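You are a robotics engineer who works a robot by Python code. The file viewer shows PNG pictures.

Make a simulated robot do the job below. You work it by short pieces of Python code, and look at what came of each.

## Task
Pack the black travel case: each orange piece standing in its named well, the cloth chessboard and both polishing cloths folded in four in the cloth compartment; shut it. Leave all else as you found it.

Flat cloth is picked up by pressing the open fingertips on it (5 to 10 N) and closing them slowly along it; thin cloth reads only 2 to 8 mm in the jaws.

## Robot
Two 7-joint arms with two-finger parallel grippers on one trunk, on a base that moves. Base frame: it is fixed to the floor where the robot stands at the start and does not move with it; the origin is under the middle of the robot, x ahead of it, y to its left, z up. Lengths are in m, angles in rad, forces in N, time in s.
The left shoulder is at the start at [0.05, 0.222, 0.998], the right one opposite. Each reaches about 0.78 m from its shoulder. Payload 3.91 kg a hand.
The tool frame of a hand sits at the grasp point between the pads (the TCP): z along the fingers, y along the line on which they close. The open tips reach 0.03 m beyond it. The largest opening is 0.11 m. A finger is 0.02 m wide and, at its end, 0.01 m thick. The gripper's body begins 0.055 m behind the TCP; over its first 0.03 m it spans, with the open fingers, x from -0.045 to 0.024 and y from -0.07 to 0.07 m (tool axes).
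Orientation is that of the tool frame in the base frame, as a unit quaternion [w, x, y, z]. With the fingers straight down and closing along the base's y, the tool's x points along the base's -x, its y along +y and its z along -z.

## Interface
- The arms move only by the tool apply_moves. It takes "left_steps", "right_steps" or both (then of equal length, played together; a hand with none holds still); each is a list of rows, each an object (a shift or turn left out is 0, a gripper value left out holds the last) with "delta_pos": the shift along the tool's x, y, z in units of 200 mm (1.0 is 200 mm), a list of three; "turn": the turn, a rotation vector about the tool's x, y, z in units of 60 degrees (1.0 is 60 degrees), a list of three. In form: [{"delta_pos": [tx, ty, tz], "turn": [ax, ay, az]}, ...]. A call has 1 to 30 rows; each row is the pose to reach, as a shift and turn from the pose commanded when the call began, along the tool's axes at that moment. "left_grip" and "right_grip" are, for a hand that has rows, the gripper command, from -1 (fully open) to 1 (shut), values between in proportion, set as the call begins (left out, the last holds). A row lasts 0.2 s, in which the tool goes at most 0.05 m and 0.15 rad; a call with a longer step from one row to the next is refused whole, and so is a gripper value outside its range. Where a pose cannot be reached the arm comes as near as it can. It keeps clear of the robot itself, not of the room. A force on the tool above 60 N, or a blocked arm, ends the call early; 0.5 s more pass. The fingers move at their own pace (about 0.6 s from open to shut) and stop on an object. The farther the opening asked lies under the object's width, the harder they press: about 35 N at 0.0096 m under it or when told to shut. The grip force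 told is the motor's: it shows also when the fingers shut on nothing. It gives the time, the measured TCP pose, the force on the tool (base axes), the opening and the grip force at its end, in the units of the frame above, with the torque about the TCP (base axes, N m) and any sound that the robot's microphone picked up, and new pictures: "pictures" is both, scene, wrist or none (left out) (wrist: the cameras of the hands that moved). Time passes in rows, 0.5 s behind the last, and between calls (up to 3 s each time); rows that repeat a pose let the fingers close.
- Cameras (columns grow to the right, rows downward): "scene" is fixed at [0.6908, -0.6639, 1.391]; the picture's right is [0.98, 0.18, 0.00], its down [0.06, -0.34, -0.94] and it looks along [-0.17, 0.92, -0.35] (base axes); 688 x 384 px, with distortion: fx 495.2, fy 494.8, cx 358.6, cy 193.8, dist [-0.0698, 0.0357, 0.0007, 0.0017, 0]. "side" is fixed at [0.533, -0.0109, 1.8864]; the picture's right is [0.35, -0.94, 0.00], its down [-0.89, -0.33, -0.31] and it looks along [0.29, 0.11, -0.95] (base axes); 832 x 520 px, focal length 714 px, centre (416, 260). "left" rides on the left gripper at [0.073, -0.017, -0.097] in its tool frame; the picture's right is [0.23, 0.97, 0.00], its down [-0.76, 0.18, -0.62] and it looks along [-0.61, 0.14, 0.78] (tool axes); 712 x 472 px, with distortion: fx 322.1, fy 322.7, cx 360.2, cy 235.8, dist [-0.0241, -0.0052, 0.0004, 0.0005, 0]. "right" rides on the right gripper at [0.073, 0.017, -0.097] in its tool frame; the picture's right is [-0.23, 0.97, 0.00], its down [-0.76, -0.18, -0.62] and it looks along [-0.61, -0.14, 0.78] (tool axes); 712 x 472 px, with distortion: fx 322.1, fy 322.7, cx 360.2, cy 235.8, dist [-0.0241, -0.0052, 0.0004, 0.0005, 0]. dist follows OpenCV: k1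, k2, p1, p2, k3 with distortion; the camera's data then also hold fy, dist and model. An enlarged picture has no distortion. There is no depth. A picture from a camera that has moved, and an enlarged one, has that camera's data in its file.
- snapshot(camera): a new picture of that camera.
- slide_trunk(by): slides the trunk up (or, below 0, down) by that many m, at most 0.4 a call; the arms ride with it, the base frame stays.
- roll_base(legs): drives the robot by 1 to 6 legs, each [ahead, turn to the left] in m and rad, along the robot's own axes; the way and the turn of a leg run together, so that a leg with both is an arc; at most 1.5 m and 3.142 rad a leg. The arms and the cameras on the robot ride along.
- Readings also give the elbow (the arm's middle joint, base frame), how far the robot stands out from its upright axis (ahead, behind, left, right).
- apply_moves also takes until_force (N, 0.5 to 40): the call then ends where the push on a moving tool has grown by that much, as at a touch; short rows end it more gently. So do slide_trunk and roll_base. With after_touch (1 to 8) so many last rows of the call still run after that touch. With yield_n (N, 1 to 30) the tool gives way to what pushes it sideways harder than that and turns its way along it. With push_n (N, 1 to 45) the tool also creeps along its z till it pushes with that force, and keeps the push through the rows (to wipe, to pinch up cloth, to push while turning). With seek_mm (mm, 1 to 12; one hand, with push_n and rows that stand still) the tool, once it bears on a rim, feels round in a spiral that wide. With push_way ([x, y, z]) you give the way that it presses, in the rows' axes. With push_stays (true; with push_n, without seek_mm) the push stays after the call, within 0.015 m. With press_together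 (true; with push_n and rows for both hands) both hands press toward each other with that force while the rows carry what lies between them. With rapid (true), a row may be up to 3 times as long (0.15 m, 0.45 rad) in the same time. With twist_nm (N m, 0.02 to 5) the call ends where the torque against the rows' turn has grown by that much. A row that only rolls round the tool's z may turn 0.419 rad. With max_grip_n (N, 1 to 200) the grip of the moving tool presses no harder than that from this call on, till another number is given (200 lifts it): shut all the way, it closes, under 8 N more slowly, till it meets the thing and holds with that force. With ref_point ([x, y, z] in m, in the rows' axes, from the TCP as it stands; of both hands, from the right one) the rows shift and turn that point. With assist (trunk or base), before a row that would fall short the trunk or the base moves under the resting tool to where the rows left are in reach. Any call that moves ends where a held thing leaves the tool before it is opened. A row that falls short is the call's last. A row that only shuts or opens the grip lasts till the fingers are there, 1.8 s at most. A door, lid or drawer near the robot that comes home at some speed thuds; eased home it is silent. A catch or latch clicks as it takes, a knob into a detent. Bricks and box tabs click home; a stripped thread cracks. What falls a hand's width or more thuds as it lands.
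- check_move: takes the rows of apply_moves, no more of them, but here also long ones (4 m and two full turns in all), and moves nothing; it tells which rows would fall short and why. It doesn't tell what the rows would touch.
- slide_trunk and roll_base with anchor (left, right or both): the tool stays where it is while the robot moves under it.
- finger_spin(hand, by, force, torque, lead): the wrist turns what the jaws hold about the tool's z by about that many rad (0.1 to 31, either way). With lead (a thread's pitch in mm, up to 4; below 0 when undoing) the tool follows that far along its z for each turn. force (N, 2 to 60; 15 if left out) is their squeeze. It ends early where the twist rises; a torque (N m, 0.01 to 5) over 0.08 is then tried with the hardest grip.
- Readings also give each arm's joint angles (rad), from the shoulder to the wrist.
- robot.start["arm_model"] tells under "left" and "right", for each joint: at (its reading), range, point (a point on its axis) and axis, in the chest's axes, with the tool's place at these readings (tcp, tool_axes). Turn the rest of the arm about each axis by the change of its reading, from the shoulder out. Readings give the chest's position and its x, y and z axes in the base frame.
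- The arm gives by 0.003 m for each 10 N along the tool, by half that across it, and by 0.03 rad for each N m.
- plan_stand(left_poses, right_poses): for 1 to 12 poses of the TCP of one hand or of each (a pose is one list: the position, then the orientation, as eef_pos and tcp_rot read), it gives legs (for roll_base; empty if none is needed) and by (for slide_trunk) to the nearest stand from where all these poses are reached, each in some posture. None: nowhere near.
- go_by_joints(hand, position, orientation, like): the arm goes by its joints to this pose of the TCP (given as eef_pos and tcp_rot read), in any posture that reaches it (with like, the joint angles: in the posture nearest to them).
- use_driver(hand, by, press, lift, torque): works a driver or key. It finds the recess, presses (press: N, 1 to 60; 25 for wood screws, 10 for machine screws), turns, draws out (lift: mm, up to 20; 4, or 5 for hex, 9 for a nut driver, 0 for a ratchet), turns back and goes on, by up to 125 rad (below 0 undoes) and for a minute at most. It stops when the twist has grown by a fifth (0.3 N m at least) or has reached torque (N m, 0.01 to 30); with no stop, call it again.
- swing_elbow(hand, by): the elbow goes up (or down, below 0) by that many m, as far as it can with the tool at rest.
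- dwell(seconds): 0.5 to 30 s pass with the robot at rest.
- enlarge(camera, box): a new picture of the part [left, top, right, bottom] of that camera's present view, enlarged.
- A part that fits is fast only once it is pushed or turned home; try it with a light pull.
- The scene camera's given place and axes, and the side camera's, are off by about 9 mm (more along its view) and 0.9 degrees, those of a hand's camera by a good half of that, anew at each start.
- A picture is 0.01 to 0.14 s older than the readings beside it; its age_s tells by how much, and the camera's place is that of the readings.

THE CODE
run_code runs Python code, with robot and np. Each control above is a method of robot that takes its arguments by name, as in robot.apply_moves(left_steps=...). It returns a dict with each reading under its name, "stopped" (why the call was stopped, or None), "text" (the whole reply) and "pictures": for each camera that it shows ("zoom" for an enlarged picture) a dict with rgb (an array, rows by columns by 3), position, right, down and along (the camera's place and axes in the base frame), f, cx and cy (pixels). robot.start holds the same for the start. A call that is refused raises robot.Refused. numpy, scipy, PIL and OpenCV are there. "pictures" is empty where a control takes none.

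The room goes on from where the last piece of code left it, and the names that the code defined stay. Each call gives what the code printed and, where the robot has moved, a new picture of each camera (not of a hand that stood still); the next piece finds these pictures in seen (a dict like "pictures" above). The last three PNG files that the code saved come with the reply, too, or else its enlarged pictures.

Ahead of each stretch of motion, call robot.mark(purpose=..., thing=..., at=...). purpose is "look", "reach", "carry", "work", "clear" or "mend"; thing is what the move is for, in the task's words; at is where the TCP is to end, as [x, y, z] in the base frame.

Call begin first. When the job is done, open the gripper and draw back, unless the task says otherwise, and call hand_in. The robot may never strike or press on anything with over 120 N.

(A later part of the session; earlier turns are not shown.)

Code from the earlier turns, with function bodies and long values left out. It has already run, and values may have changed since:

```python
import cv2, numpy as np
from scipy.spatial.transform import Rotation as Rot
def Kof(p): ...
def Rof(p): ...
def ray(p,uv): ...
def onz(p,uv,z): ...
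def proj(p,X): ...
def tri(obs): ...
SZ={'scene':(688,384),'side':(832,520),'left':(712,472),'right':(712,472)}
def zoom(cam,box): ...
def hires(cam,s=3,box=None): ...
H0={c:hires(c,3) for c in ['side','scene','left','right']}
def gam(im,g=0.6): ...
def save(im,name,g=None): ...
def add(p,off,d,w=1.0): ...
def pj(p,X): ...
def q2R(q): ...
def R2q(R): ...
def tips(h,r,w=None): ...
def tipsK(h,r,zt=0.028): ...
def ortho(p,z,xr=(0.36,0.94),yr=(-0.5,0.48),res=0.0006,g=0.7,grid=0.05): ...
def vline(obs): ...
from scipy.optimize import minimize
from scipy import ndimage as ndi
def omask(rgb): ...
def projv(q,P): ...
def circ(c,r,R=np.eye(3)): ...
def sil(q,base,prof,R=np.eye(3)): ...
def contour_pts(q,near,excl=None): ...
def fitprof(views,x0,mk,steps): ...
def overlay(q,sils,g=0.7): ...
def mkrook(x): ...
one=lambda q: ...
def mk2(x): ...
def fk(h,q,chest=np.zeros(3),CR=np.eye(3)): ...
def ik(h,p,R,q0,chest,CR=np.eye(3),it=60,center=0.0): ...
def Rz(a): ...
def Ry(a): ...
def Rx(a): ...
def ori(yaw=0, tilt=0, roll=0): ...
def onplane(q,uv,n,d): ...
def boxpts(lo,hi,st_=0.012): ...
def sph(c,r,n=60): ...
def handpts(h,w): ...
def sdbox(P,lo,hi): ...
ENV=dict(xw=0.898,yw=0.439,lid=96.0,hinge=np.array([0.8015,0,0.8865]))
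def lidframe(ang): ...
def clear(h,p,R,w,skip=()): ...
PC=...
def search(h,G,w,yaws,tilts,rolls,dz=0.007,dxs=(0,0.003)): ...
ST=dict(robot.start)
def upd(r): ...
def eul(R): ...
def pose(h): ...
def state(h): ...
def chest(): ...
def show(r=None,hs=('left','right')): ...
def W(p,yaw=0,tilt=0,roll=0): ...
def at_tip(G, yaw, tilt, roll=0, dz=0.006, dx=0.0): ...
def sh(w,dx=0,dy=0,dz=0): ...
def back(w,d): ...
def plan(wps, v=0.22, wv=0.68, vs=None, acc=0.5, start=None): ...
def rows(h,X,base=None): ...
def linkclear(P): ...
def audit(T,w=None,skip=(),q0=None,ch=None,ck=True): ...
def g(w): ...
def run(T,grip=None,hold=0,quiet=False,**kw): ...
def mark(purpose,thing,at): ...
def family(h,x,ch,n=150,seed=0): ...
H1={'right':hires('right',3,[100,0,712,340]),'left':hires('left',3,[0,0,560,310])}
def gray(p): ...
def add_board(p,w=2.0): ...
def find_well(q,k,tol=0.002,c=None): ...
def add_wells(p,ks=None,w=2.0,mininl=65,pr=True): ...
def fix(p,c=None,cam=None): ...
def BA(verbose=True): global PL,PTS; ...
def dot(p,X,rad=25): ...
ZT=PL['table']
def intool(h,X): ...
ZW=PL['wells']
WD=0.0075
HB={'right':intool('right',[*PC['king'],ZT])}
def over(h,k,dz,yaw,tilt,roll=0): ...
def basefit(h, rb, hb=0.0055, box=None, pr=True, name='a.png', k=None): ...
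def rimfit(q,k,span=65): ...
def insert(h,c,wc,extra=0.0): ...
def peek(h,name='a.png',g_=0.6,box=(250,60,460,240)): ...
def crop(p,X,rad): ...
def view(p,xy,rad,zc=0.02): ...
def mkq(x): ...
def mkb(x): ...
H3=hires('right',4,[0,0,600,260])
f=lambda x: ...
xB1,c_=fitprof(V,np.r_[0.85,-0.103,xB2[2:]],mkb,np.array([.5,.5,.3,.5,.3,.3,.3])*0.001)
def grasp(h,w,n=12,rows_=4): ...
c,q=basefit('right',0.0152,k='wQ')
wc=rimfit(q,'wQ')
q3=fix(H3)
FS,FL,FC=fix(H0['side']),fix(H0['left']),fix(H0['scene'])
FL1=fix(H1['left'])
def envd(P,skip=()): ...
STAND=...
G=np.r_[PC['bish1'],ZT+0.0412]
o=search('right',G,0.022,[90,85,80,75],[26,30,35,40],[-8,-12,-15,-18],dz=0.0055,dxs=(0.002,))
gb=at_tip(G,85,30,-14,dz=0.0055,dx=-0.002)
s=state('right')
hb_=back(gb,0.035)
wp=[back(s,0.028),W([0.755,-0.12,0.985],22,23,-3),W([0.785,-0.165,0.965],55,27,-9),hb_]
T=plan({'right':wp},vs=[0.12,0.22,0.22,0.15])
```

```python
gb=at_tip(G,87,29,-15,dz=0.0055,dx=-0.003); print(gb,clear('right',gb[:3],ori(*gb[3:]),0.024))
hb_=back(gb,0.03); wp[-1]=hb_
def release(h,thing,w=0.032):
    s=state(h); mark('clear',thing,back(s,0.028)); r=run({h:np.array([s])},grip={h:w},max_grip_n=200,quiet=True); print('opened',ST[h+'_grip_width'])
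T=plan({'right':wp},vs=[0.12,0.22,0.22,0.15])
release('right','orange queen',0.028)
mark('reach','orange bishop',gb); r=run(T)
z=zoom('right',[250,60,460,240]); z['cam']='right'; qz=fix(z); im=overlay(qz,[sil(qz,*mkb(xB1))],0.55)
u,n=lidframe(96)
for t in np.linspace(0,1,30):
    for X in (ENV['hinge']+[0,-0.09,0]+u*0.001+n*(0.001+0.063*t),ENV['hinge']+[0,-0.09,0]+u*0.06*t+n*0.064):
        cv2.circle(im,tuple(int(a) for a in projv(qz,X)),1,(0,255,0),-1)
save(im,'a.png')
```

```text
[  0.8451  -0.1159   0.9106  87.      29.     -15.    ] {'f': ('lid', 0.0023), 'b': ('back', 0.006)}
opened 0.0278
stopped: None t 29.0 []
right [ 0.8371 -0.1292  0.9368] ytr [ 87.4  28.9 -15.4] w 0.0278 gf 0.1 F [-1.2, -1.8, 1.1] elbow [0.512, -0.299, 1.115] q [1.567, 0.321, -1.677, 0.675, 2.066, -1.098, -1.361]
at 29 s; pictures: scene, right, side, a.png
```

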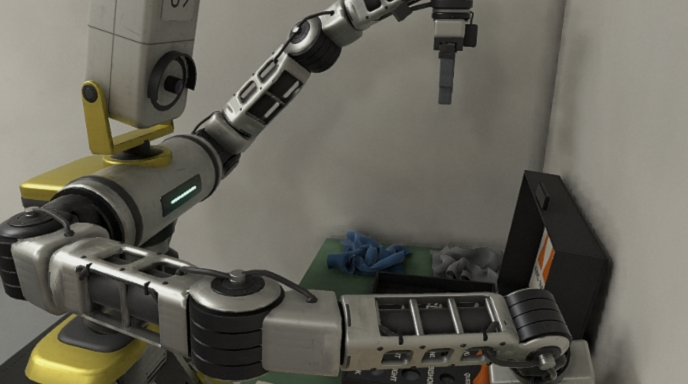

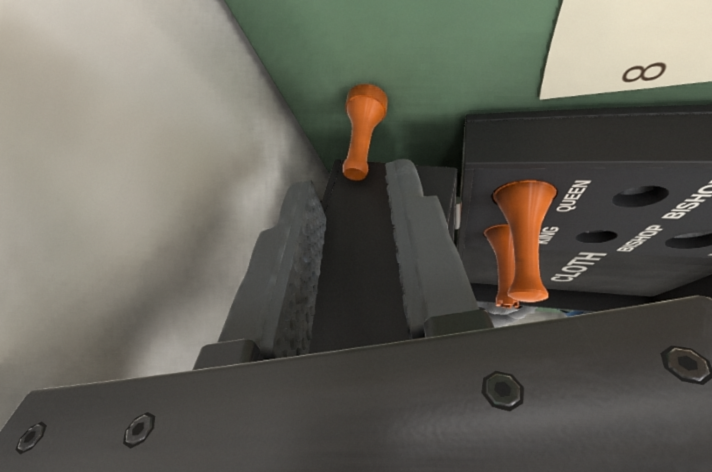

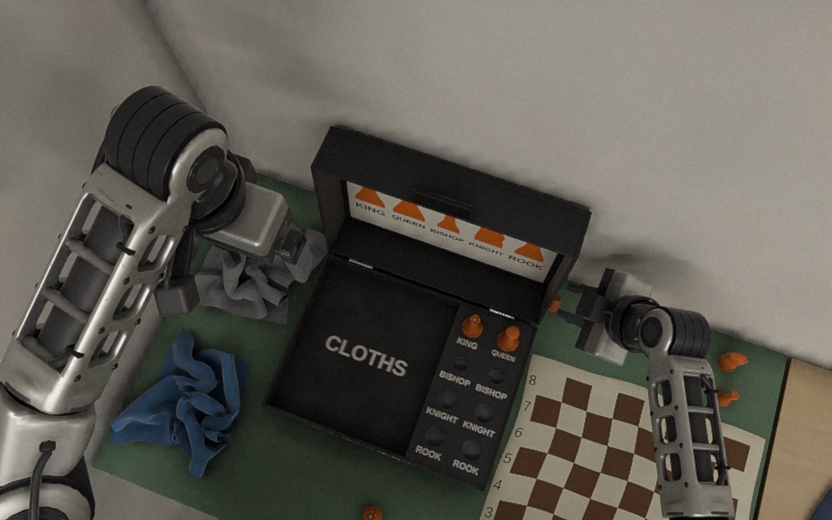

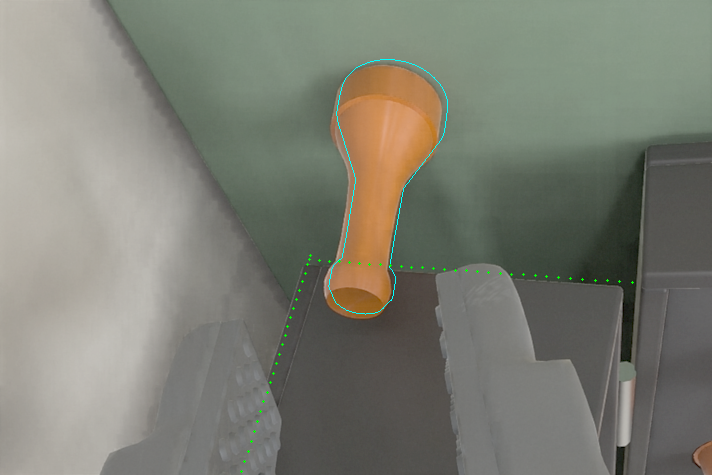

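```python
def locate(h,name,mk,x,rad=0.0,box=None,zc=0.02):
    sp=robot.snapshot(camera=h)['pictures'][h]; sp['cam']=h; u=projv(fix(sp),[*PC[name],ZT+zc])
    x0,y0=np.clip(u[0]-105,0,712-210),np.clip(u[1]-70,0,472-140); z=zoom(h,[x0,y0,x0+210,y0+140]); z['cam']=h; q=fix(z)
    m=contour_pts(q,projv(q,[*PC[name],ZT+0.008])); f=lambda v:mk(np.r_[v,x[2:]])
    xy,c_=fitprof([(q,m,one(q))],np.array(PC[name]),f,np.array([.001,.001])); print(name,xy,'shift mm',((xy-PC[name])*1000).round(2),round(c_))
    save(overlay(q,[sil(q,*f(xy))],0.6),'b.png'); return xy
xy=locate('right','bish1',mkb,xB1); PC['bish1']=xy
G=np.r_[xy,ZT+0.0410]; gb=at_tip(G,87,29,-15,dz=0.0055,dx=-0.003)
T=plan({'right':[back(gb,0.012),gb]},vs=[0.05,0.025]); r=run(T,grip={'right':0.022},until_force=6)
print(intool('right',G))
z=peek('right',g_=0.55)
```

```text
bish1 [ 0.8519 -0.1006] shift mm [1.15 1.56] 2189
stopped: None t 30.7 []
right [ 0.8467 -0.1144  0.9102] ytr [ 86.8  29.3 -14.6] w 0.0217 gf 0.0 F [-1.7, 0.2, 1.7] elbow [0.518, -0.264, 1.098] q [1.504, 0.204, -1.646, 0.485, 2.072, -1.105, -1.436]
[-0.0031  0.0003  0.0233]
at 31 s; pictures: scene, right, side, b.png, a.png
```

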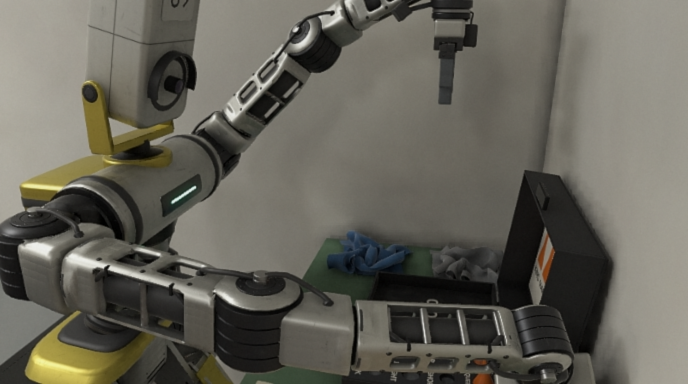

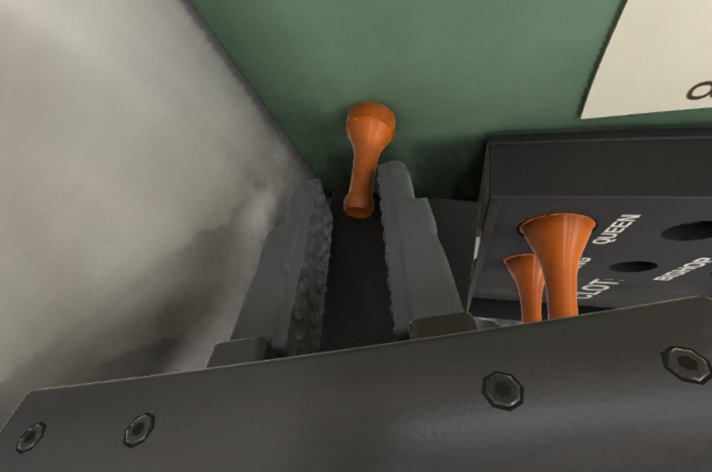

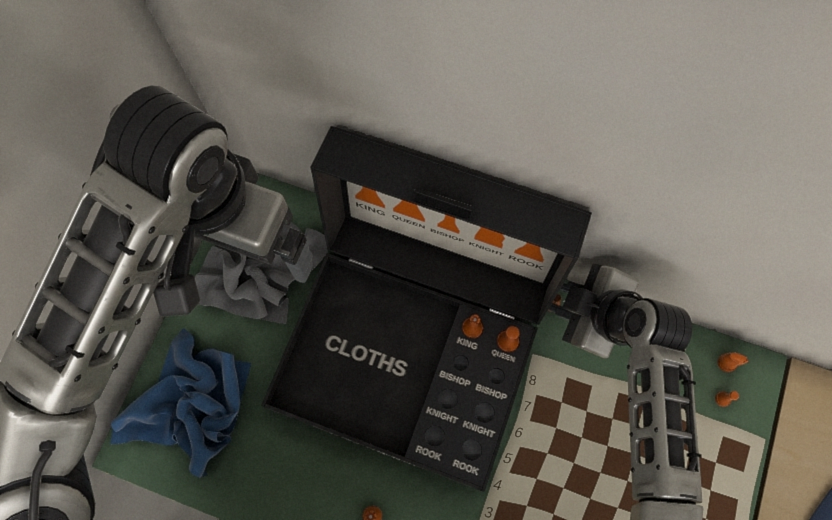

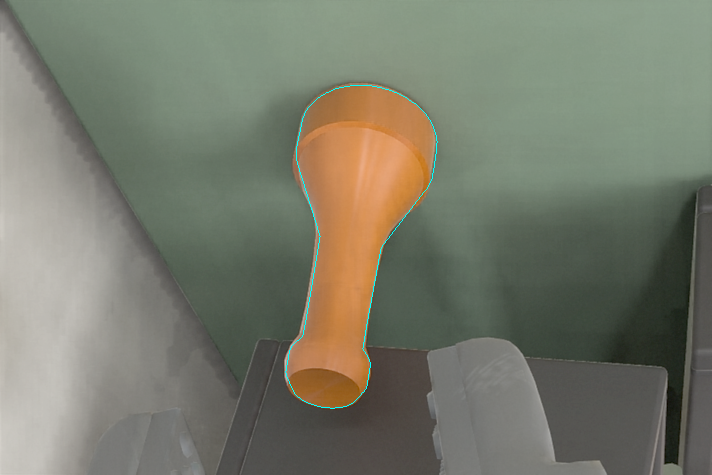

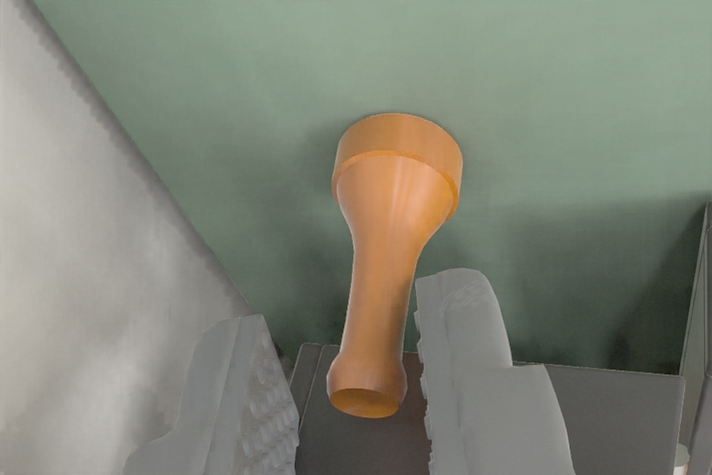

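```python
r=grasp('right',state('right'),n=12)
z=zoom('right',[250,70,460,250]); z['cam']='right'; qz=fix(z); save(overlay(qz,[sil(qz,*mkb(np.r_[PC['bish1'],xB1[2:]]))],0.55),'a.png')
```

```text
stopped: None t 32.4 []
right [ 0.8465 -0.1152  0.9111] ytr [ 86.9  29.4 -14.7] w 0.0106 gf 15.1 F [-2.0, -1.2, 3.6] elbow [0.518, -0.265, 1.098] q [1.506, 0.208, -1.644, 0.487, 2.073, -1.105, -1.436]
at 32 s; pictures: scene, right, side, a.png
```

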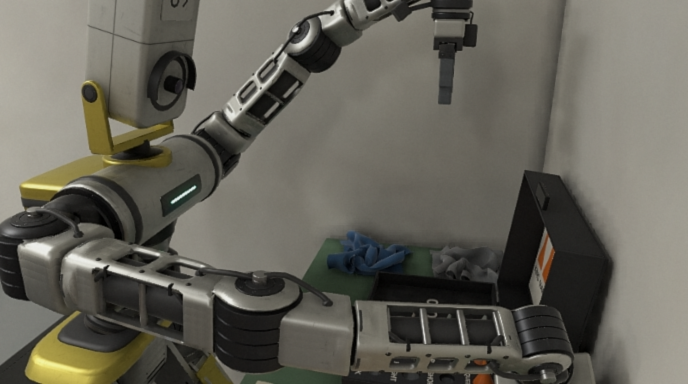

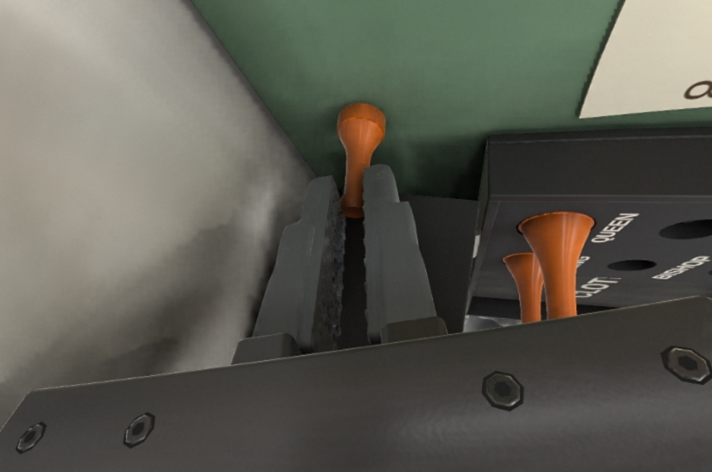

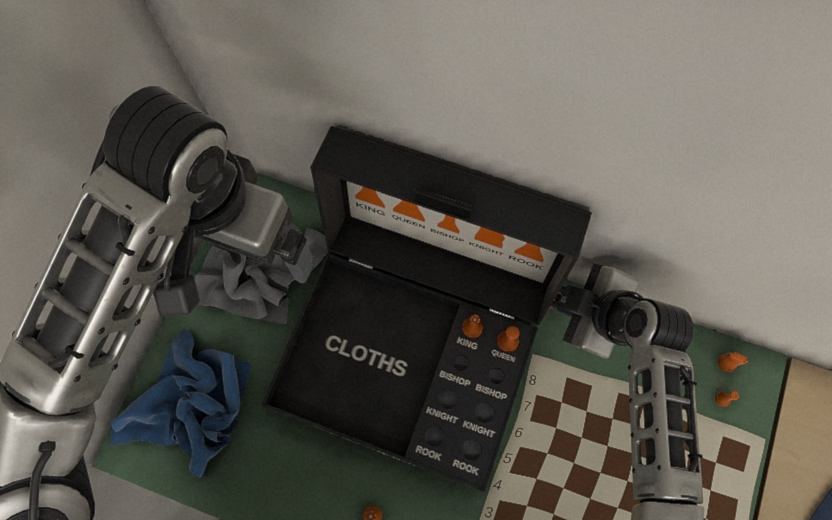

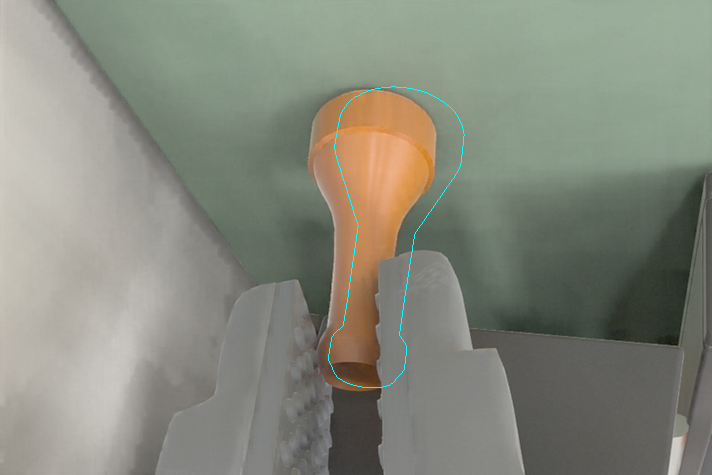

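```python
HB['right']=intool('right',[PC['bish1'][0]+0.0045,PC['bish1'][1],ZT+0.0005])
s=state('right'); e=over('right','wB1',0.014,45,29.4,-10)
wp=[sh(s,-0.003,-0.012,0.008),W([0.80,-0.145,0.955],78,29.4,-13),W([0.725,-0.10,0.978],60,29.4,-11),sh(e,0,-0.012,0.012),e]
T=plan({'right':wp},vs=[0.06,0.18,0.2,0.2,0.08]); audit(T)
mark('carry','orange bishop',over('right','wB1',-WD,45,29.4,-10))
r=run(T)
def zat(cam,X,half=None):
    Wd,Ht=SZ[cam]; sp=robot.snapshot(camera=cam)['pictures'][cam]; sp['cam']=cam; u=projv(fix(sp),X)
    hw=half or (105 if cam in('left','right') else 55); hh=hw*Ht/Wd
    x0,y0=np.clip(u[0]-hw,0,Wd-2*hw),np.clip(u[1]-hh,0,Ht-2*hh); z=zoom(cam,[x0,y0,x0+2*hw,y0+2*hh]); z['cam']=cam; return fix(z)
p,R=pose('right'); B=p+R@HB['right']
qa=zat('right',B+[0,0,0.02]); qb=zat('scene',B+[0,0,0.02]); qc=zat('side',B+[0,0,0.02])
for n_,q_ in zip('abc',(qa,qb,qc)): save(overlay(q_,[sil(q_,B,mkb(xB1)[1])],0.6),n_+'.png')
```

```text
right 10 rows {'f': ('lid', 0.0106), 'b': ('back', 0.0061), 'arm': ('back', 0.052)} ikerr 0.0001 q [ 1.91  0.33 -2.    1.65  1.43 -0.87  0.59] elbow [ 0.497 -0.304  1.205]
check: every row is in reach
stopped: None t 34.9 []
right [ 0.7025 -0.0096  0.9537] ytr [ 45.   29.2 -10.3] w 0.0105 gf 14.4 F [0.6, -1.1, 2.0] elbow [0.496, -0.3, 1.21] q [1.93, 0.319, -2.033, 1.651, 1.442, -0.85, 0.599]
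at 35 s; pictures: scene, right, side, a.png, b.png, c.png
```

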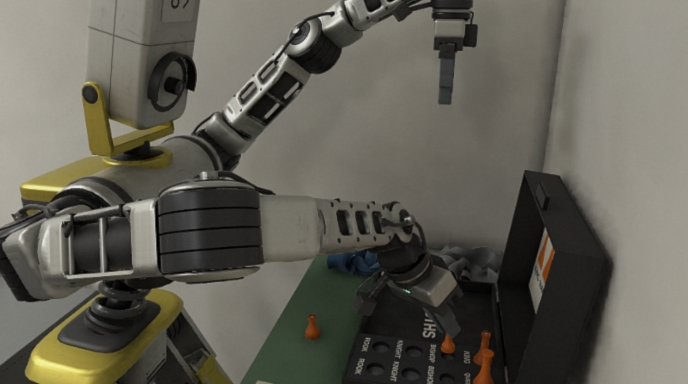

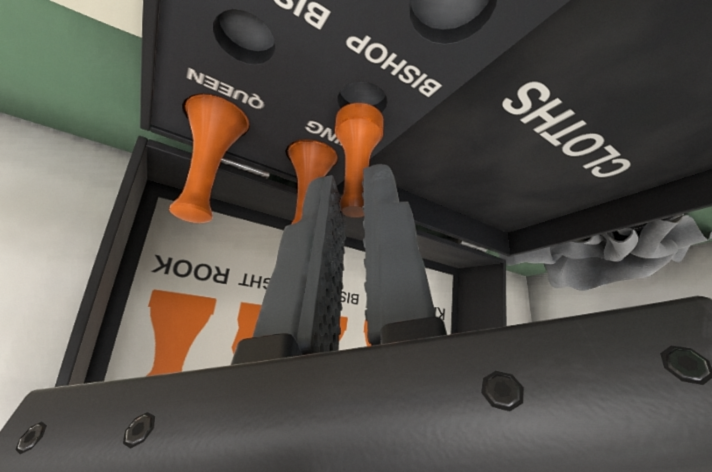

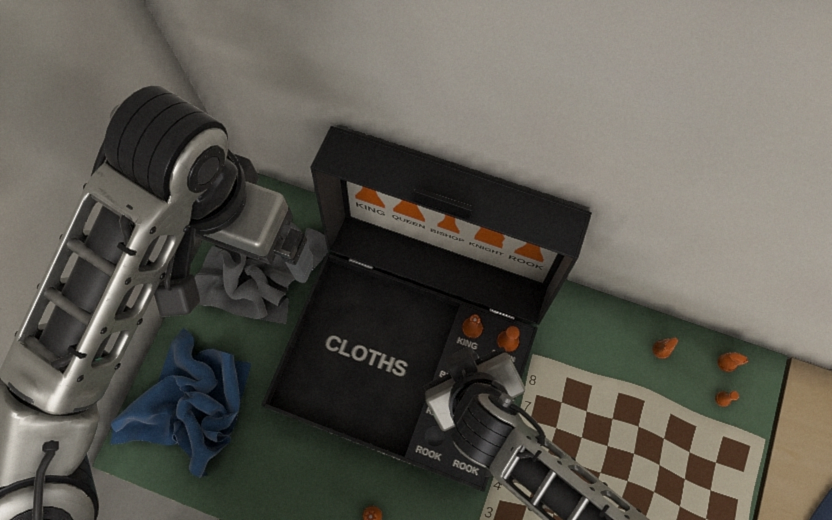

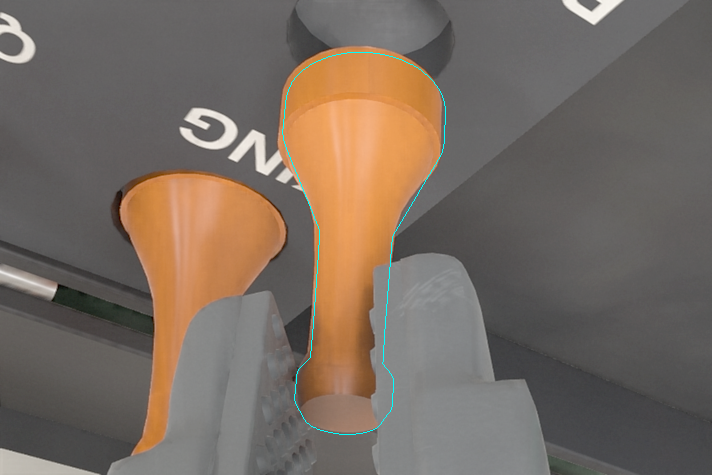

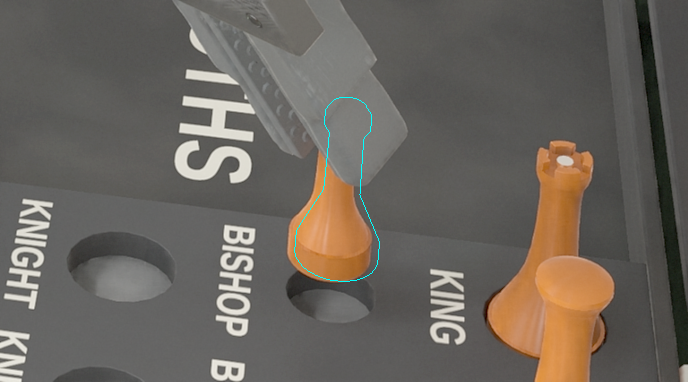

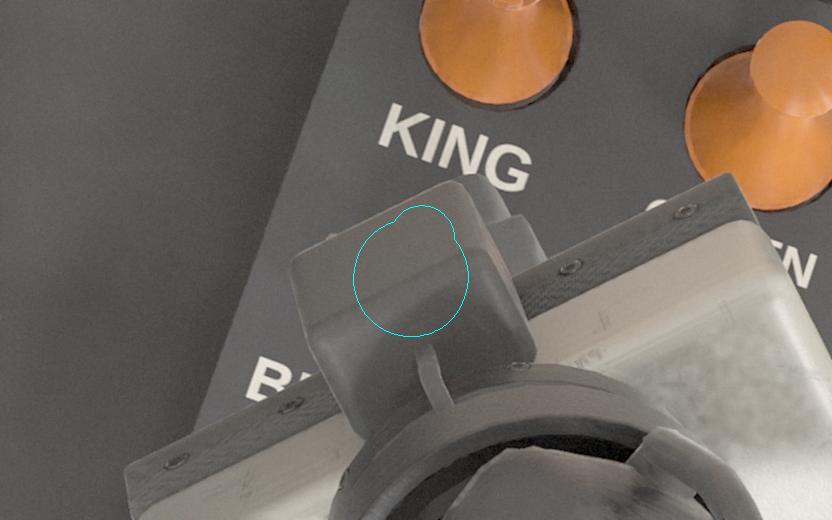

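```python
from scipy.spatial import ConvexHull
def fingermask(h,q,grow=6):
    p,R=pose(h); w=ST[h+'_grip_width']; m=np.zeros(q['rgb'].shape[:2],np.uint8)
    for s in(1,-1):
        X=p+(boxpts((-0.011,w/2,-0.04),(0.011,w/2+0.011,0.03),0.1)*[1,s,1])@R.T
        cv2.fillConvexPoly(m,cv2.convexHull(projv(q,X).astype(np.int32)),255)
    return ndi.binary_dilation(m>0,iterations=grow)
def shifted(q,ks):
    d=[]
    for k in ks:
        f=find_well(q,k)
        if f is not None and f[2]>55: d.append(projv(q,f[0])-projv(q,np.r_[PTS[k][:2],ZW])); 
    o=dict(q)
    if d: m=np.mean(d,0); o['cx']+=m[0]; o['cy']+=m[1]
    print('shift px',np.round(d,1)); return o
def fitheld(h,qs,prof,B):
    views=[]
    for q in qs:
        m=contour_pts(q,projv(q,B+[0,0,0.008])); v=~fingermask(h,q)&ndi.binary_dilation(sil(q,B,prof),iterations=22)
        views.append((q,m,np.abs(ndi.distance_transform_edt(~m)-ndi.distance_transform_edt(m)).clip(0,10)*v))
    def cost(u):
        R=Rot.from_rotvec([u[3]*0.03,u[4]*0.03,0]).as_matrix()
        return sum((d*(sil(q,B+u[:3]*0.001,prof,R)!=m)).sum() for q,m,d in views)+60*u[2]**2+15*(u[3]**2+u[4]**2)
    u=np.zeros(5)
    for it in range(3): u=minimize(cost,u,method='Nelder-Mead',options=dict(initial_simplex=np.vstack([u,u+np.eye(5)*(1 if it==0 else .5)]),maxfev=300,xatol=0.02,fatol=1)).x
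    R=Rot.from_rotvec([u[3]*0.03,u[4]*0.03,0]).as_matrix(); print('shift mm',u[:3].round(2),'axis',R[:,2],'cost',round(cost(u)))
    for n_,q in zip('ab',qs): save(overlay(q,[sil(q,B+u[:3]*0.001,prof,R)],0.6),n_+'.png')
    return B+u[:3]*0.001,R
qb2=shifted(qb,['wN1','wB1'])
B2,Rp=fitheld('right',[qa,qb2],mkb(xB1)[1],B); print(B2,PTS['wB1'])
```

```text
shift px [[-0.4 -0.3]
 [ 0.1 -0.1]]
shift mm [-0.52 -0.93  1.79] axis [-0.2241 -0.1162  0.9676] cost 6867
[ 0.7156 -0.0031  0.8953] [ 0.7156 -0.0023  0.881 ]
at 35 s; pictures: a.png, b.png
```

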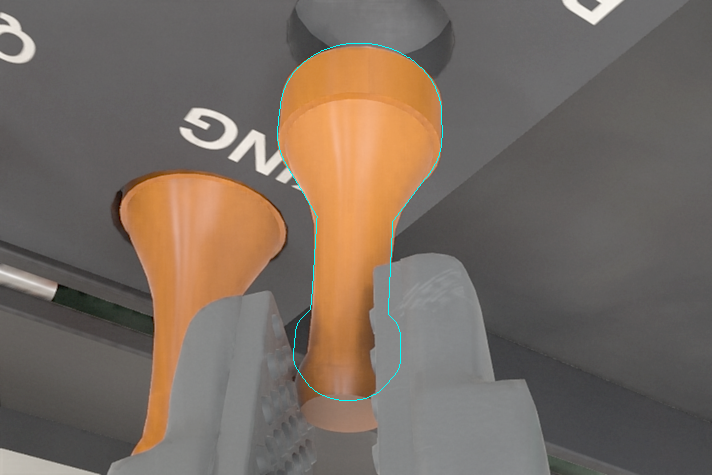

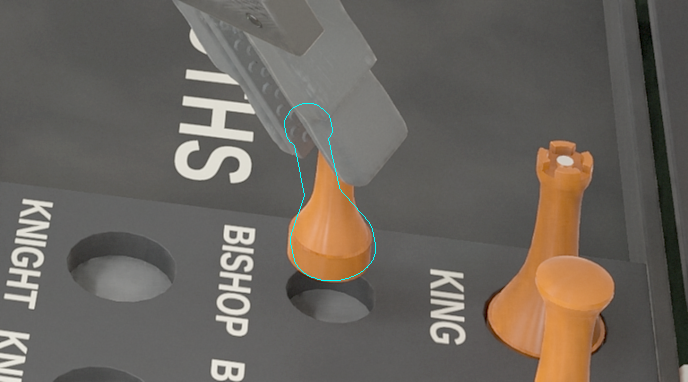

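```python
zsB=np.array([0,0.0058,0.0059,0.009,0.013,0.018,0.024,0.031,0.0375,0.040,0.042,0.0448])
def mkb2(x): return (x[0],x[1],ZT),list(zip(zsB,[x[2],x[2],*x[3:]]))
x0=np.r_[xB1[:2],0.0105,0.0097,0.009,0.0075,0.0058,0.0047,0.0043,0.0043,0.0056,0.0058,0.0050]
xBp,c_=fitprof([view(H3,xB1[:2],260,0.025)],x0,mkb2,np.r_[0.3,0.3,[0.3]*11]*0.001); print(xBp,c_); PB=mkb2(xBp)[1]
def fitheld(h,qs,prof,B,head=None):
    views=[]
    for q in qs:
        m=contour_pts(q,projv(q,B+[0,0,0.008])); v=(~fingermask(h,q)|m)&ndi.binary_dilation(sil(q,B,prof),iterations=22)
        views.append((q,m,np.abs(ndi.distance_transform_edt(~m)-ndi.distance_transform_edt(m)).clip(0,10)*v))
    def cost(u):
        R=Rot.from_rotvec([u[3]*0.03,u[4]*0.03,0]).as_matrix(); b=B+u[:3]*0.001
        c=sum((d*(sil(q,b,prof,R)!=m)).sum() for q,m,d in views)+60*u[2]**2+15*(u[3]**2+u[4]**2)
        if head is not None: c+=150*(((b+R[:,2]*head[1]-head[0])*1000)**2).sum()
        return c
    u=np.zeros(5)
    for it in range(3): u=minimize(cost,u,method='Nelder-Mead',options=dict(initial_simplex=np.vstack([u,u+np.eye(5)*(1 if it==0 else .5)]),maxfev=300,xatol=0.02,fatol=1)).x
    R=Rot.from_rotvec([u[3]*0.03,u[4]*0.03,0]).as_matrix(); print('shift mm',u[:3].round(2),'axis',R[:,2],'cost',round(cost(u)))
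    for n_,q in zip('ab',qs): save(overlay(q,[sil(q,B+u[:3]*0.001,prof,R)],0.6),n_+'.png')
    return B+u[:3]*0.001,R
p,R=pose('right'); hd=p+R@np.array([-0.0031,0,0.024])
B2,Rp=fitheld('right',[qa,qb2],PB,B,(hd,0.041)); print(B2,PTS['wB1'],hd)
```

```text
[ 0.8503 -0.1024  0.0102  0.0107  0.009   0.0066  0.0048  0.0045  0.0043  0.0045  0.0057  0.0058  0.005 ] 671.951424783193
shift mm [-1.03 -1.13  0.33] axis [-0.0452 -0.0198  0.9988] cost 12632
[ 0.7151 -0.0033  0.8938] [ 0.7156 -0.0023  0.881 ] [ 0.7151 -0.0019  0.9346]
at 35 s; pictures: a.png, b.png
```

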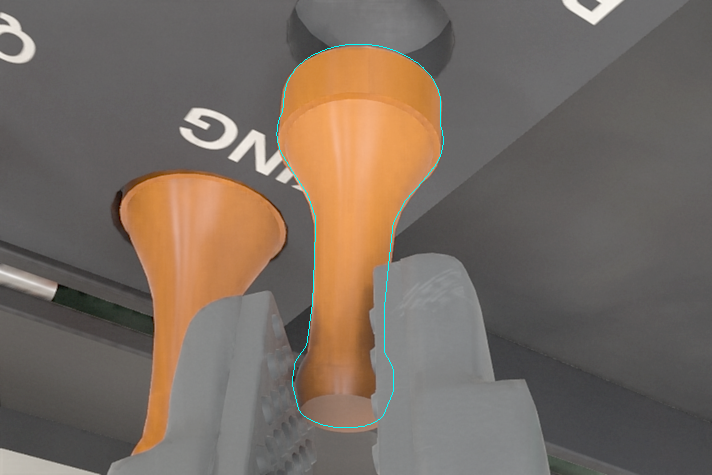

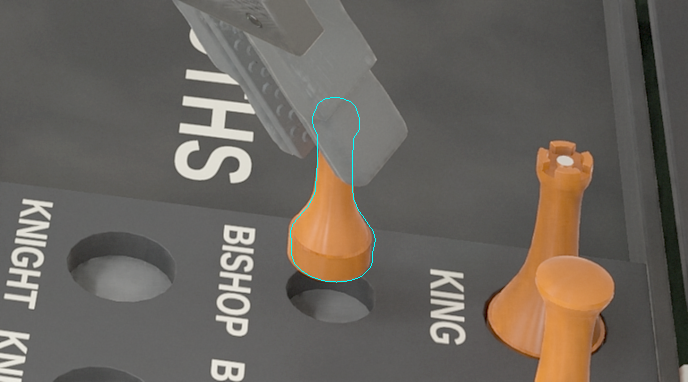

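```python
HB['right']=intool('right',B2+[-0.0003,0,0]); s=state('right')
e=over('right','wB1',0.0025,s[3],s[4]-1,s[5]); r=run(plan({'right':[e]},v=0.04))
c,q=basefit('right',0.0104,k='wB1'); wc=rimfit(q,'wB1',55); print((wc-c)*1000)
qb=shifted(zat('scene',c+[0,0,0.01],40),['wN1']); save(overlay(qb,[sil(qb,c,PB)],0.6),'b.png')
```

```text
stopped: None t 35.6 []
right [ 0.7035 -0.0068  0.943 ] ytr [ 44.8  28.4 -10.4] w 0.0105 gf 14.7 F [-0.6, -0.4, 2.4] elbow [0.5, -0.294, 1.204] q [1.909, 0.298, -2.04, 1.632, 1.429, -0.853, 0.611]
foot [ 0.7157 -0.0011  0.8829] vs expected (mm) [0.36 0.12 0.  ] fit 0.39 ('off well (mm)', array([0.13, 1.17, 1.95]))
rim vs map (mm) [0.86 0.29] n 42
[ 0.7265 -0.8816 -1.9481]
shift px []
at 36 s; pictures: scene, right, side, a.png, b.png
```

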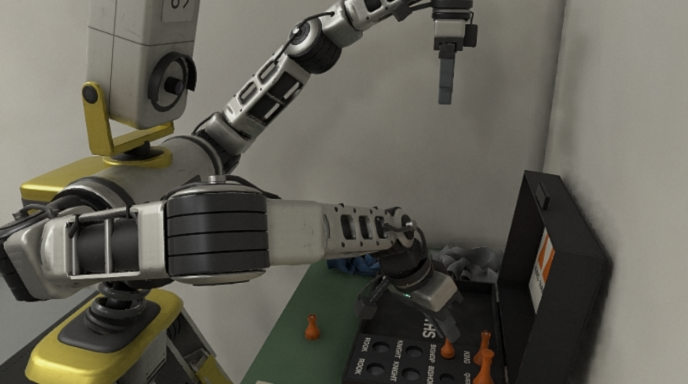

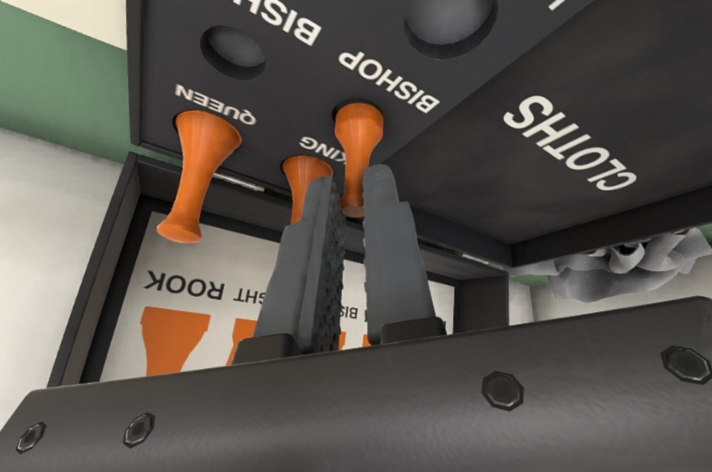

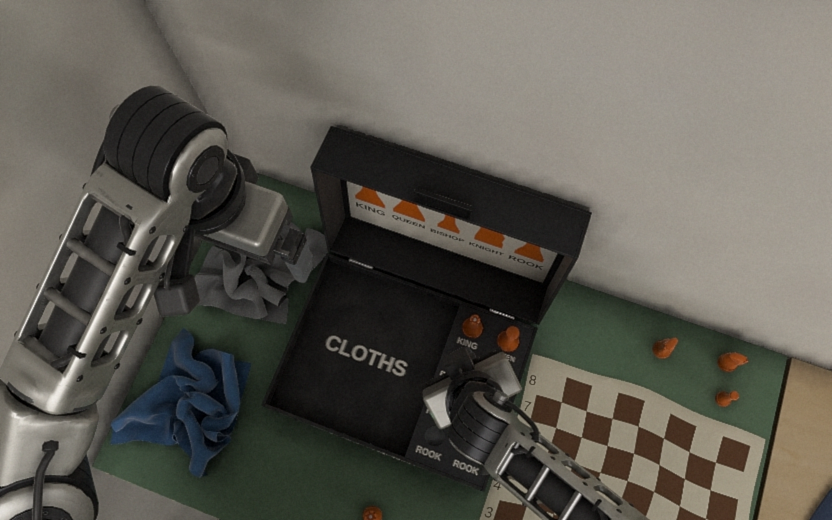

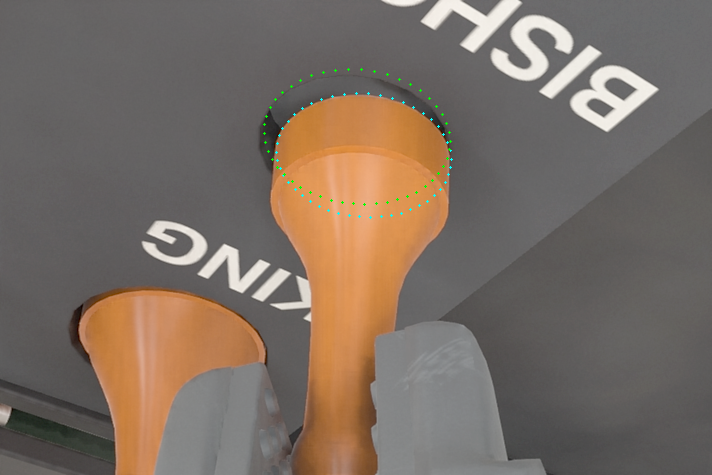

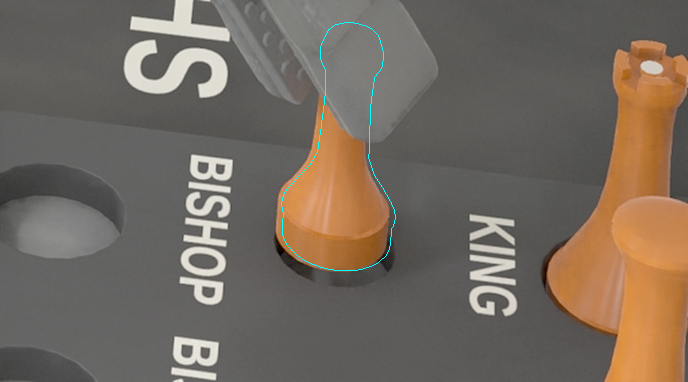

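```python
r=insert('right',c,wc); z=peek('right'); qb=zat('scene',c+[0,0,0.01],40); save(qb['rgb'],'b.png',0.6)
```

```text
stopped: None t 37.0 []
right [ 0.704  -0.0082  0.9342] ytr [ 44.6  28.6 -10.5] w 0.0105 gf 13.3 F [-1.5, -0.7, 0.4] elbow [0.501, -0.294, 1.2] q [1.892, 0.298, -2.049, 1.63, 1.405, -0.84, 0.625]
foot z 0.8741938650707411 floor 0.8734926734489624
at 37 s; pictures: scene, right, side, a.png, b.png
```

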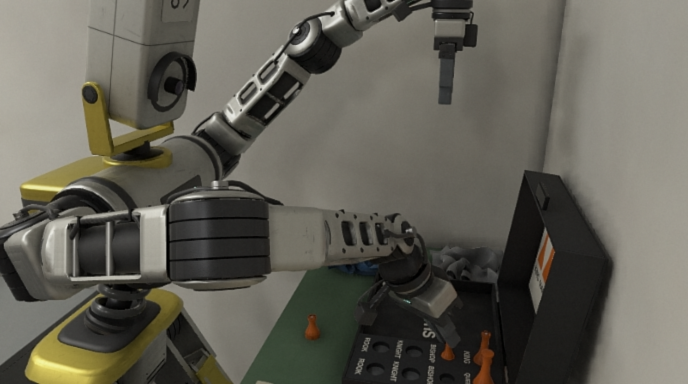

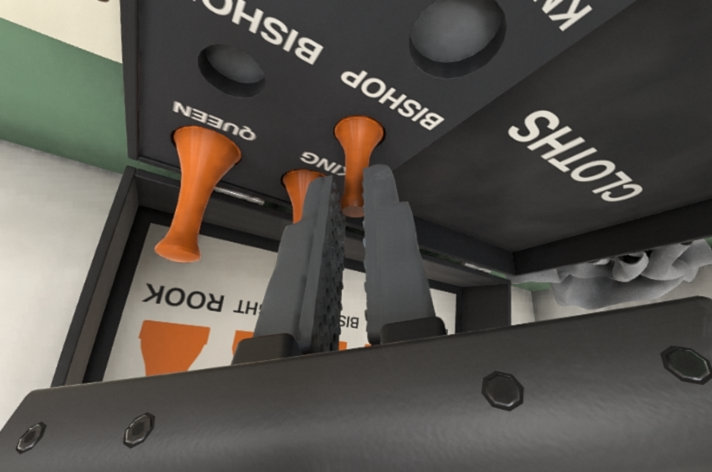

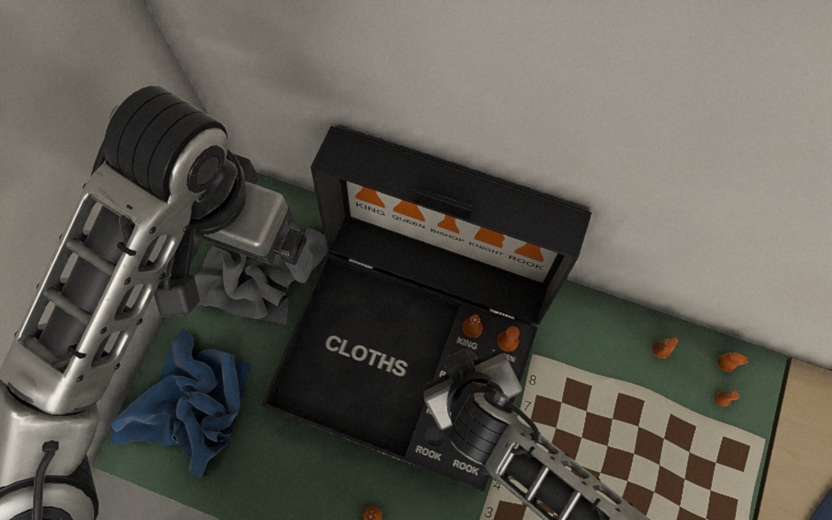

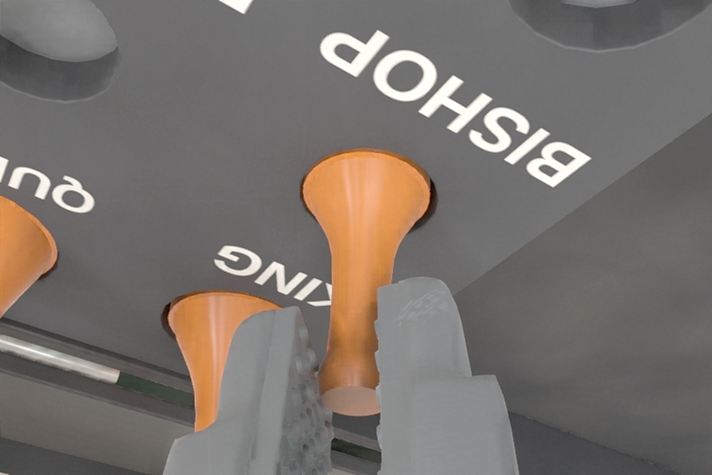

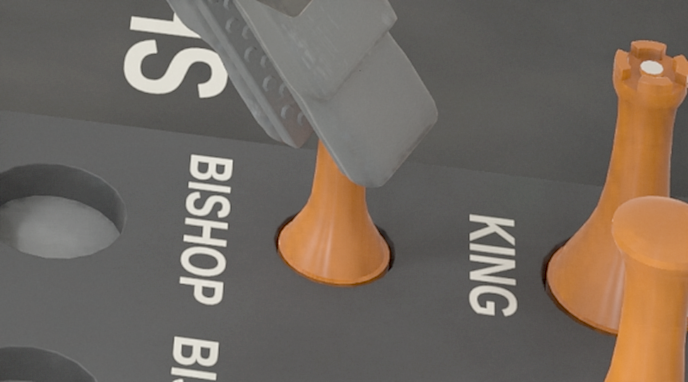

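```python
STAND['bish1']=(PTS['wB1'],ZW-WD,0.045); STAND.pop('bish2')
gb=at_tip([*PC['bish2'],ZT+0.041],-8,17,dz=0.008); s=state('right')
wp=[back(s,0.03),W([0.705,-0.12,0.985],28,24,-6),W([0.76,-0.30,0.97],0,19,-1),back(gb,0.035)]
T=plan({'right':wp},vs=[0.12,0.22,0.22,0.15]); audit(T,0.026,skip=('bish1',))
release('right','orange bishop',0.026)
mark('reach','orange bishop',gb); r=run(T)
PC['bish2']=locate('right','bish2',mkb2,xBp)
H4=hires('right',5,[240,100,620,280]); save(H4['rgb'],'a.png',0.7)
```

```text
right 13 rows {'f': ('case', 0.0287), 'b': ('queen', 0.0796), 'arm': ('back', 0.119)} ikerr 0.0 q [ 1.86  0.73 -2.11  1.06  1.81 -1.11  0.41] elbow [ 0.449 -0.41   1.173]
check: every row is in reach
opened 0.0255
stopped: None t 40.6 []
right [ 0.7865 -0.3702  0.944 ] ytr [-7.7 16.8  0.3] w 0.0255 gf 0.1 F [-2.8, 1.9, 0.5] elbow [0.451, -0.409, 1.172] q [1.843, 0.73, -2.098, 1.045, 1.815, -1.112, 0.396]
bish2 [ 0.8011 -0.3714] shift mm [-0.36  0.72] 657
at 41 s; pictures: scene, right, side, b.png, a.png
```

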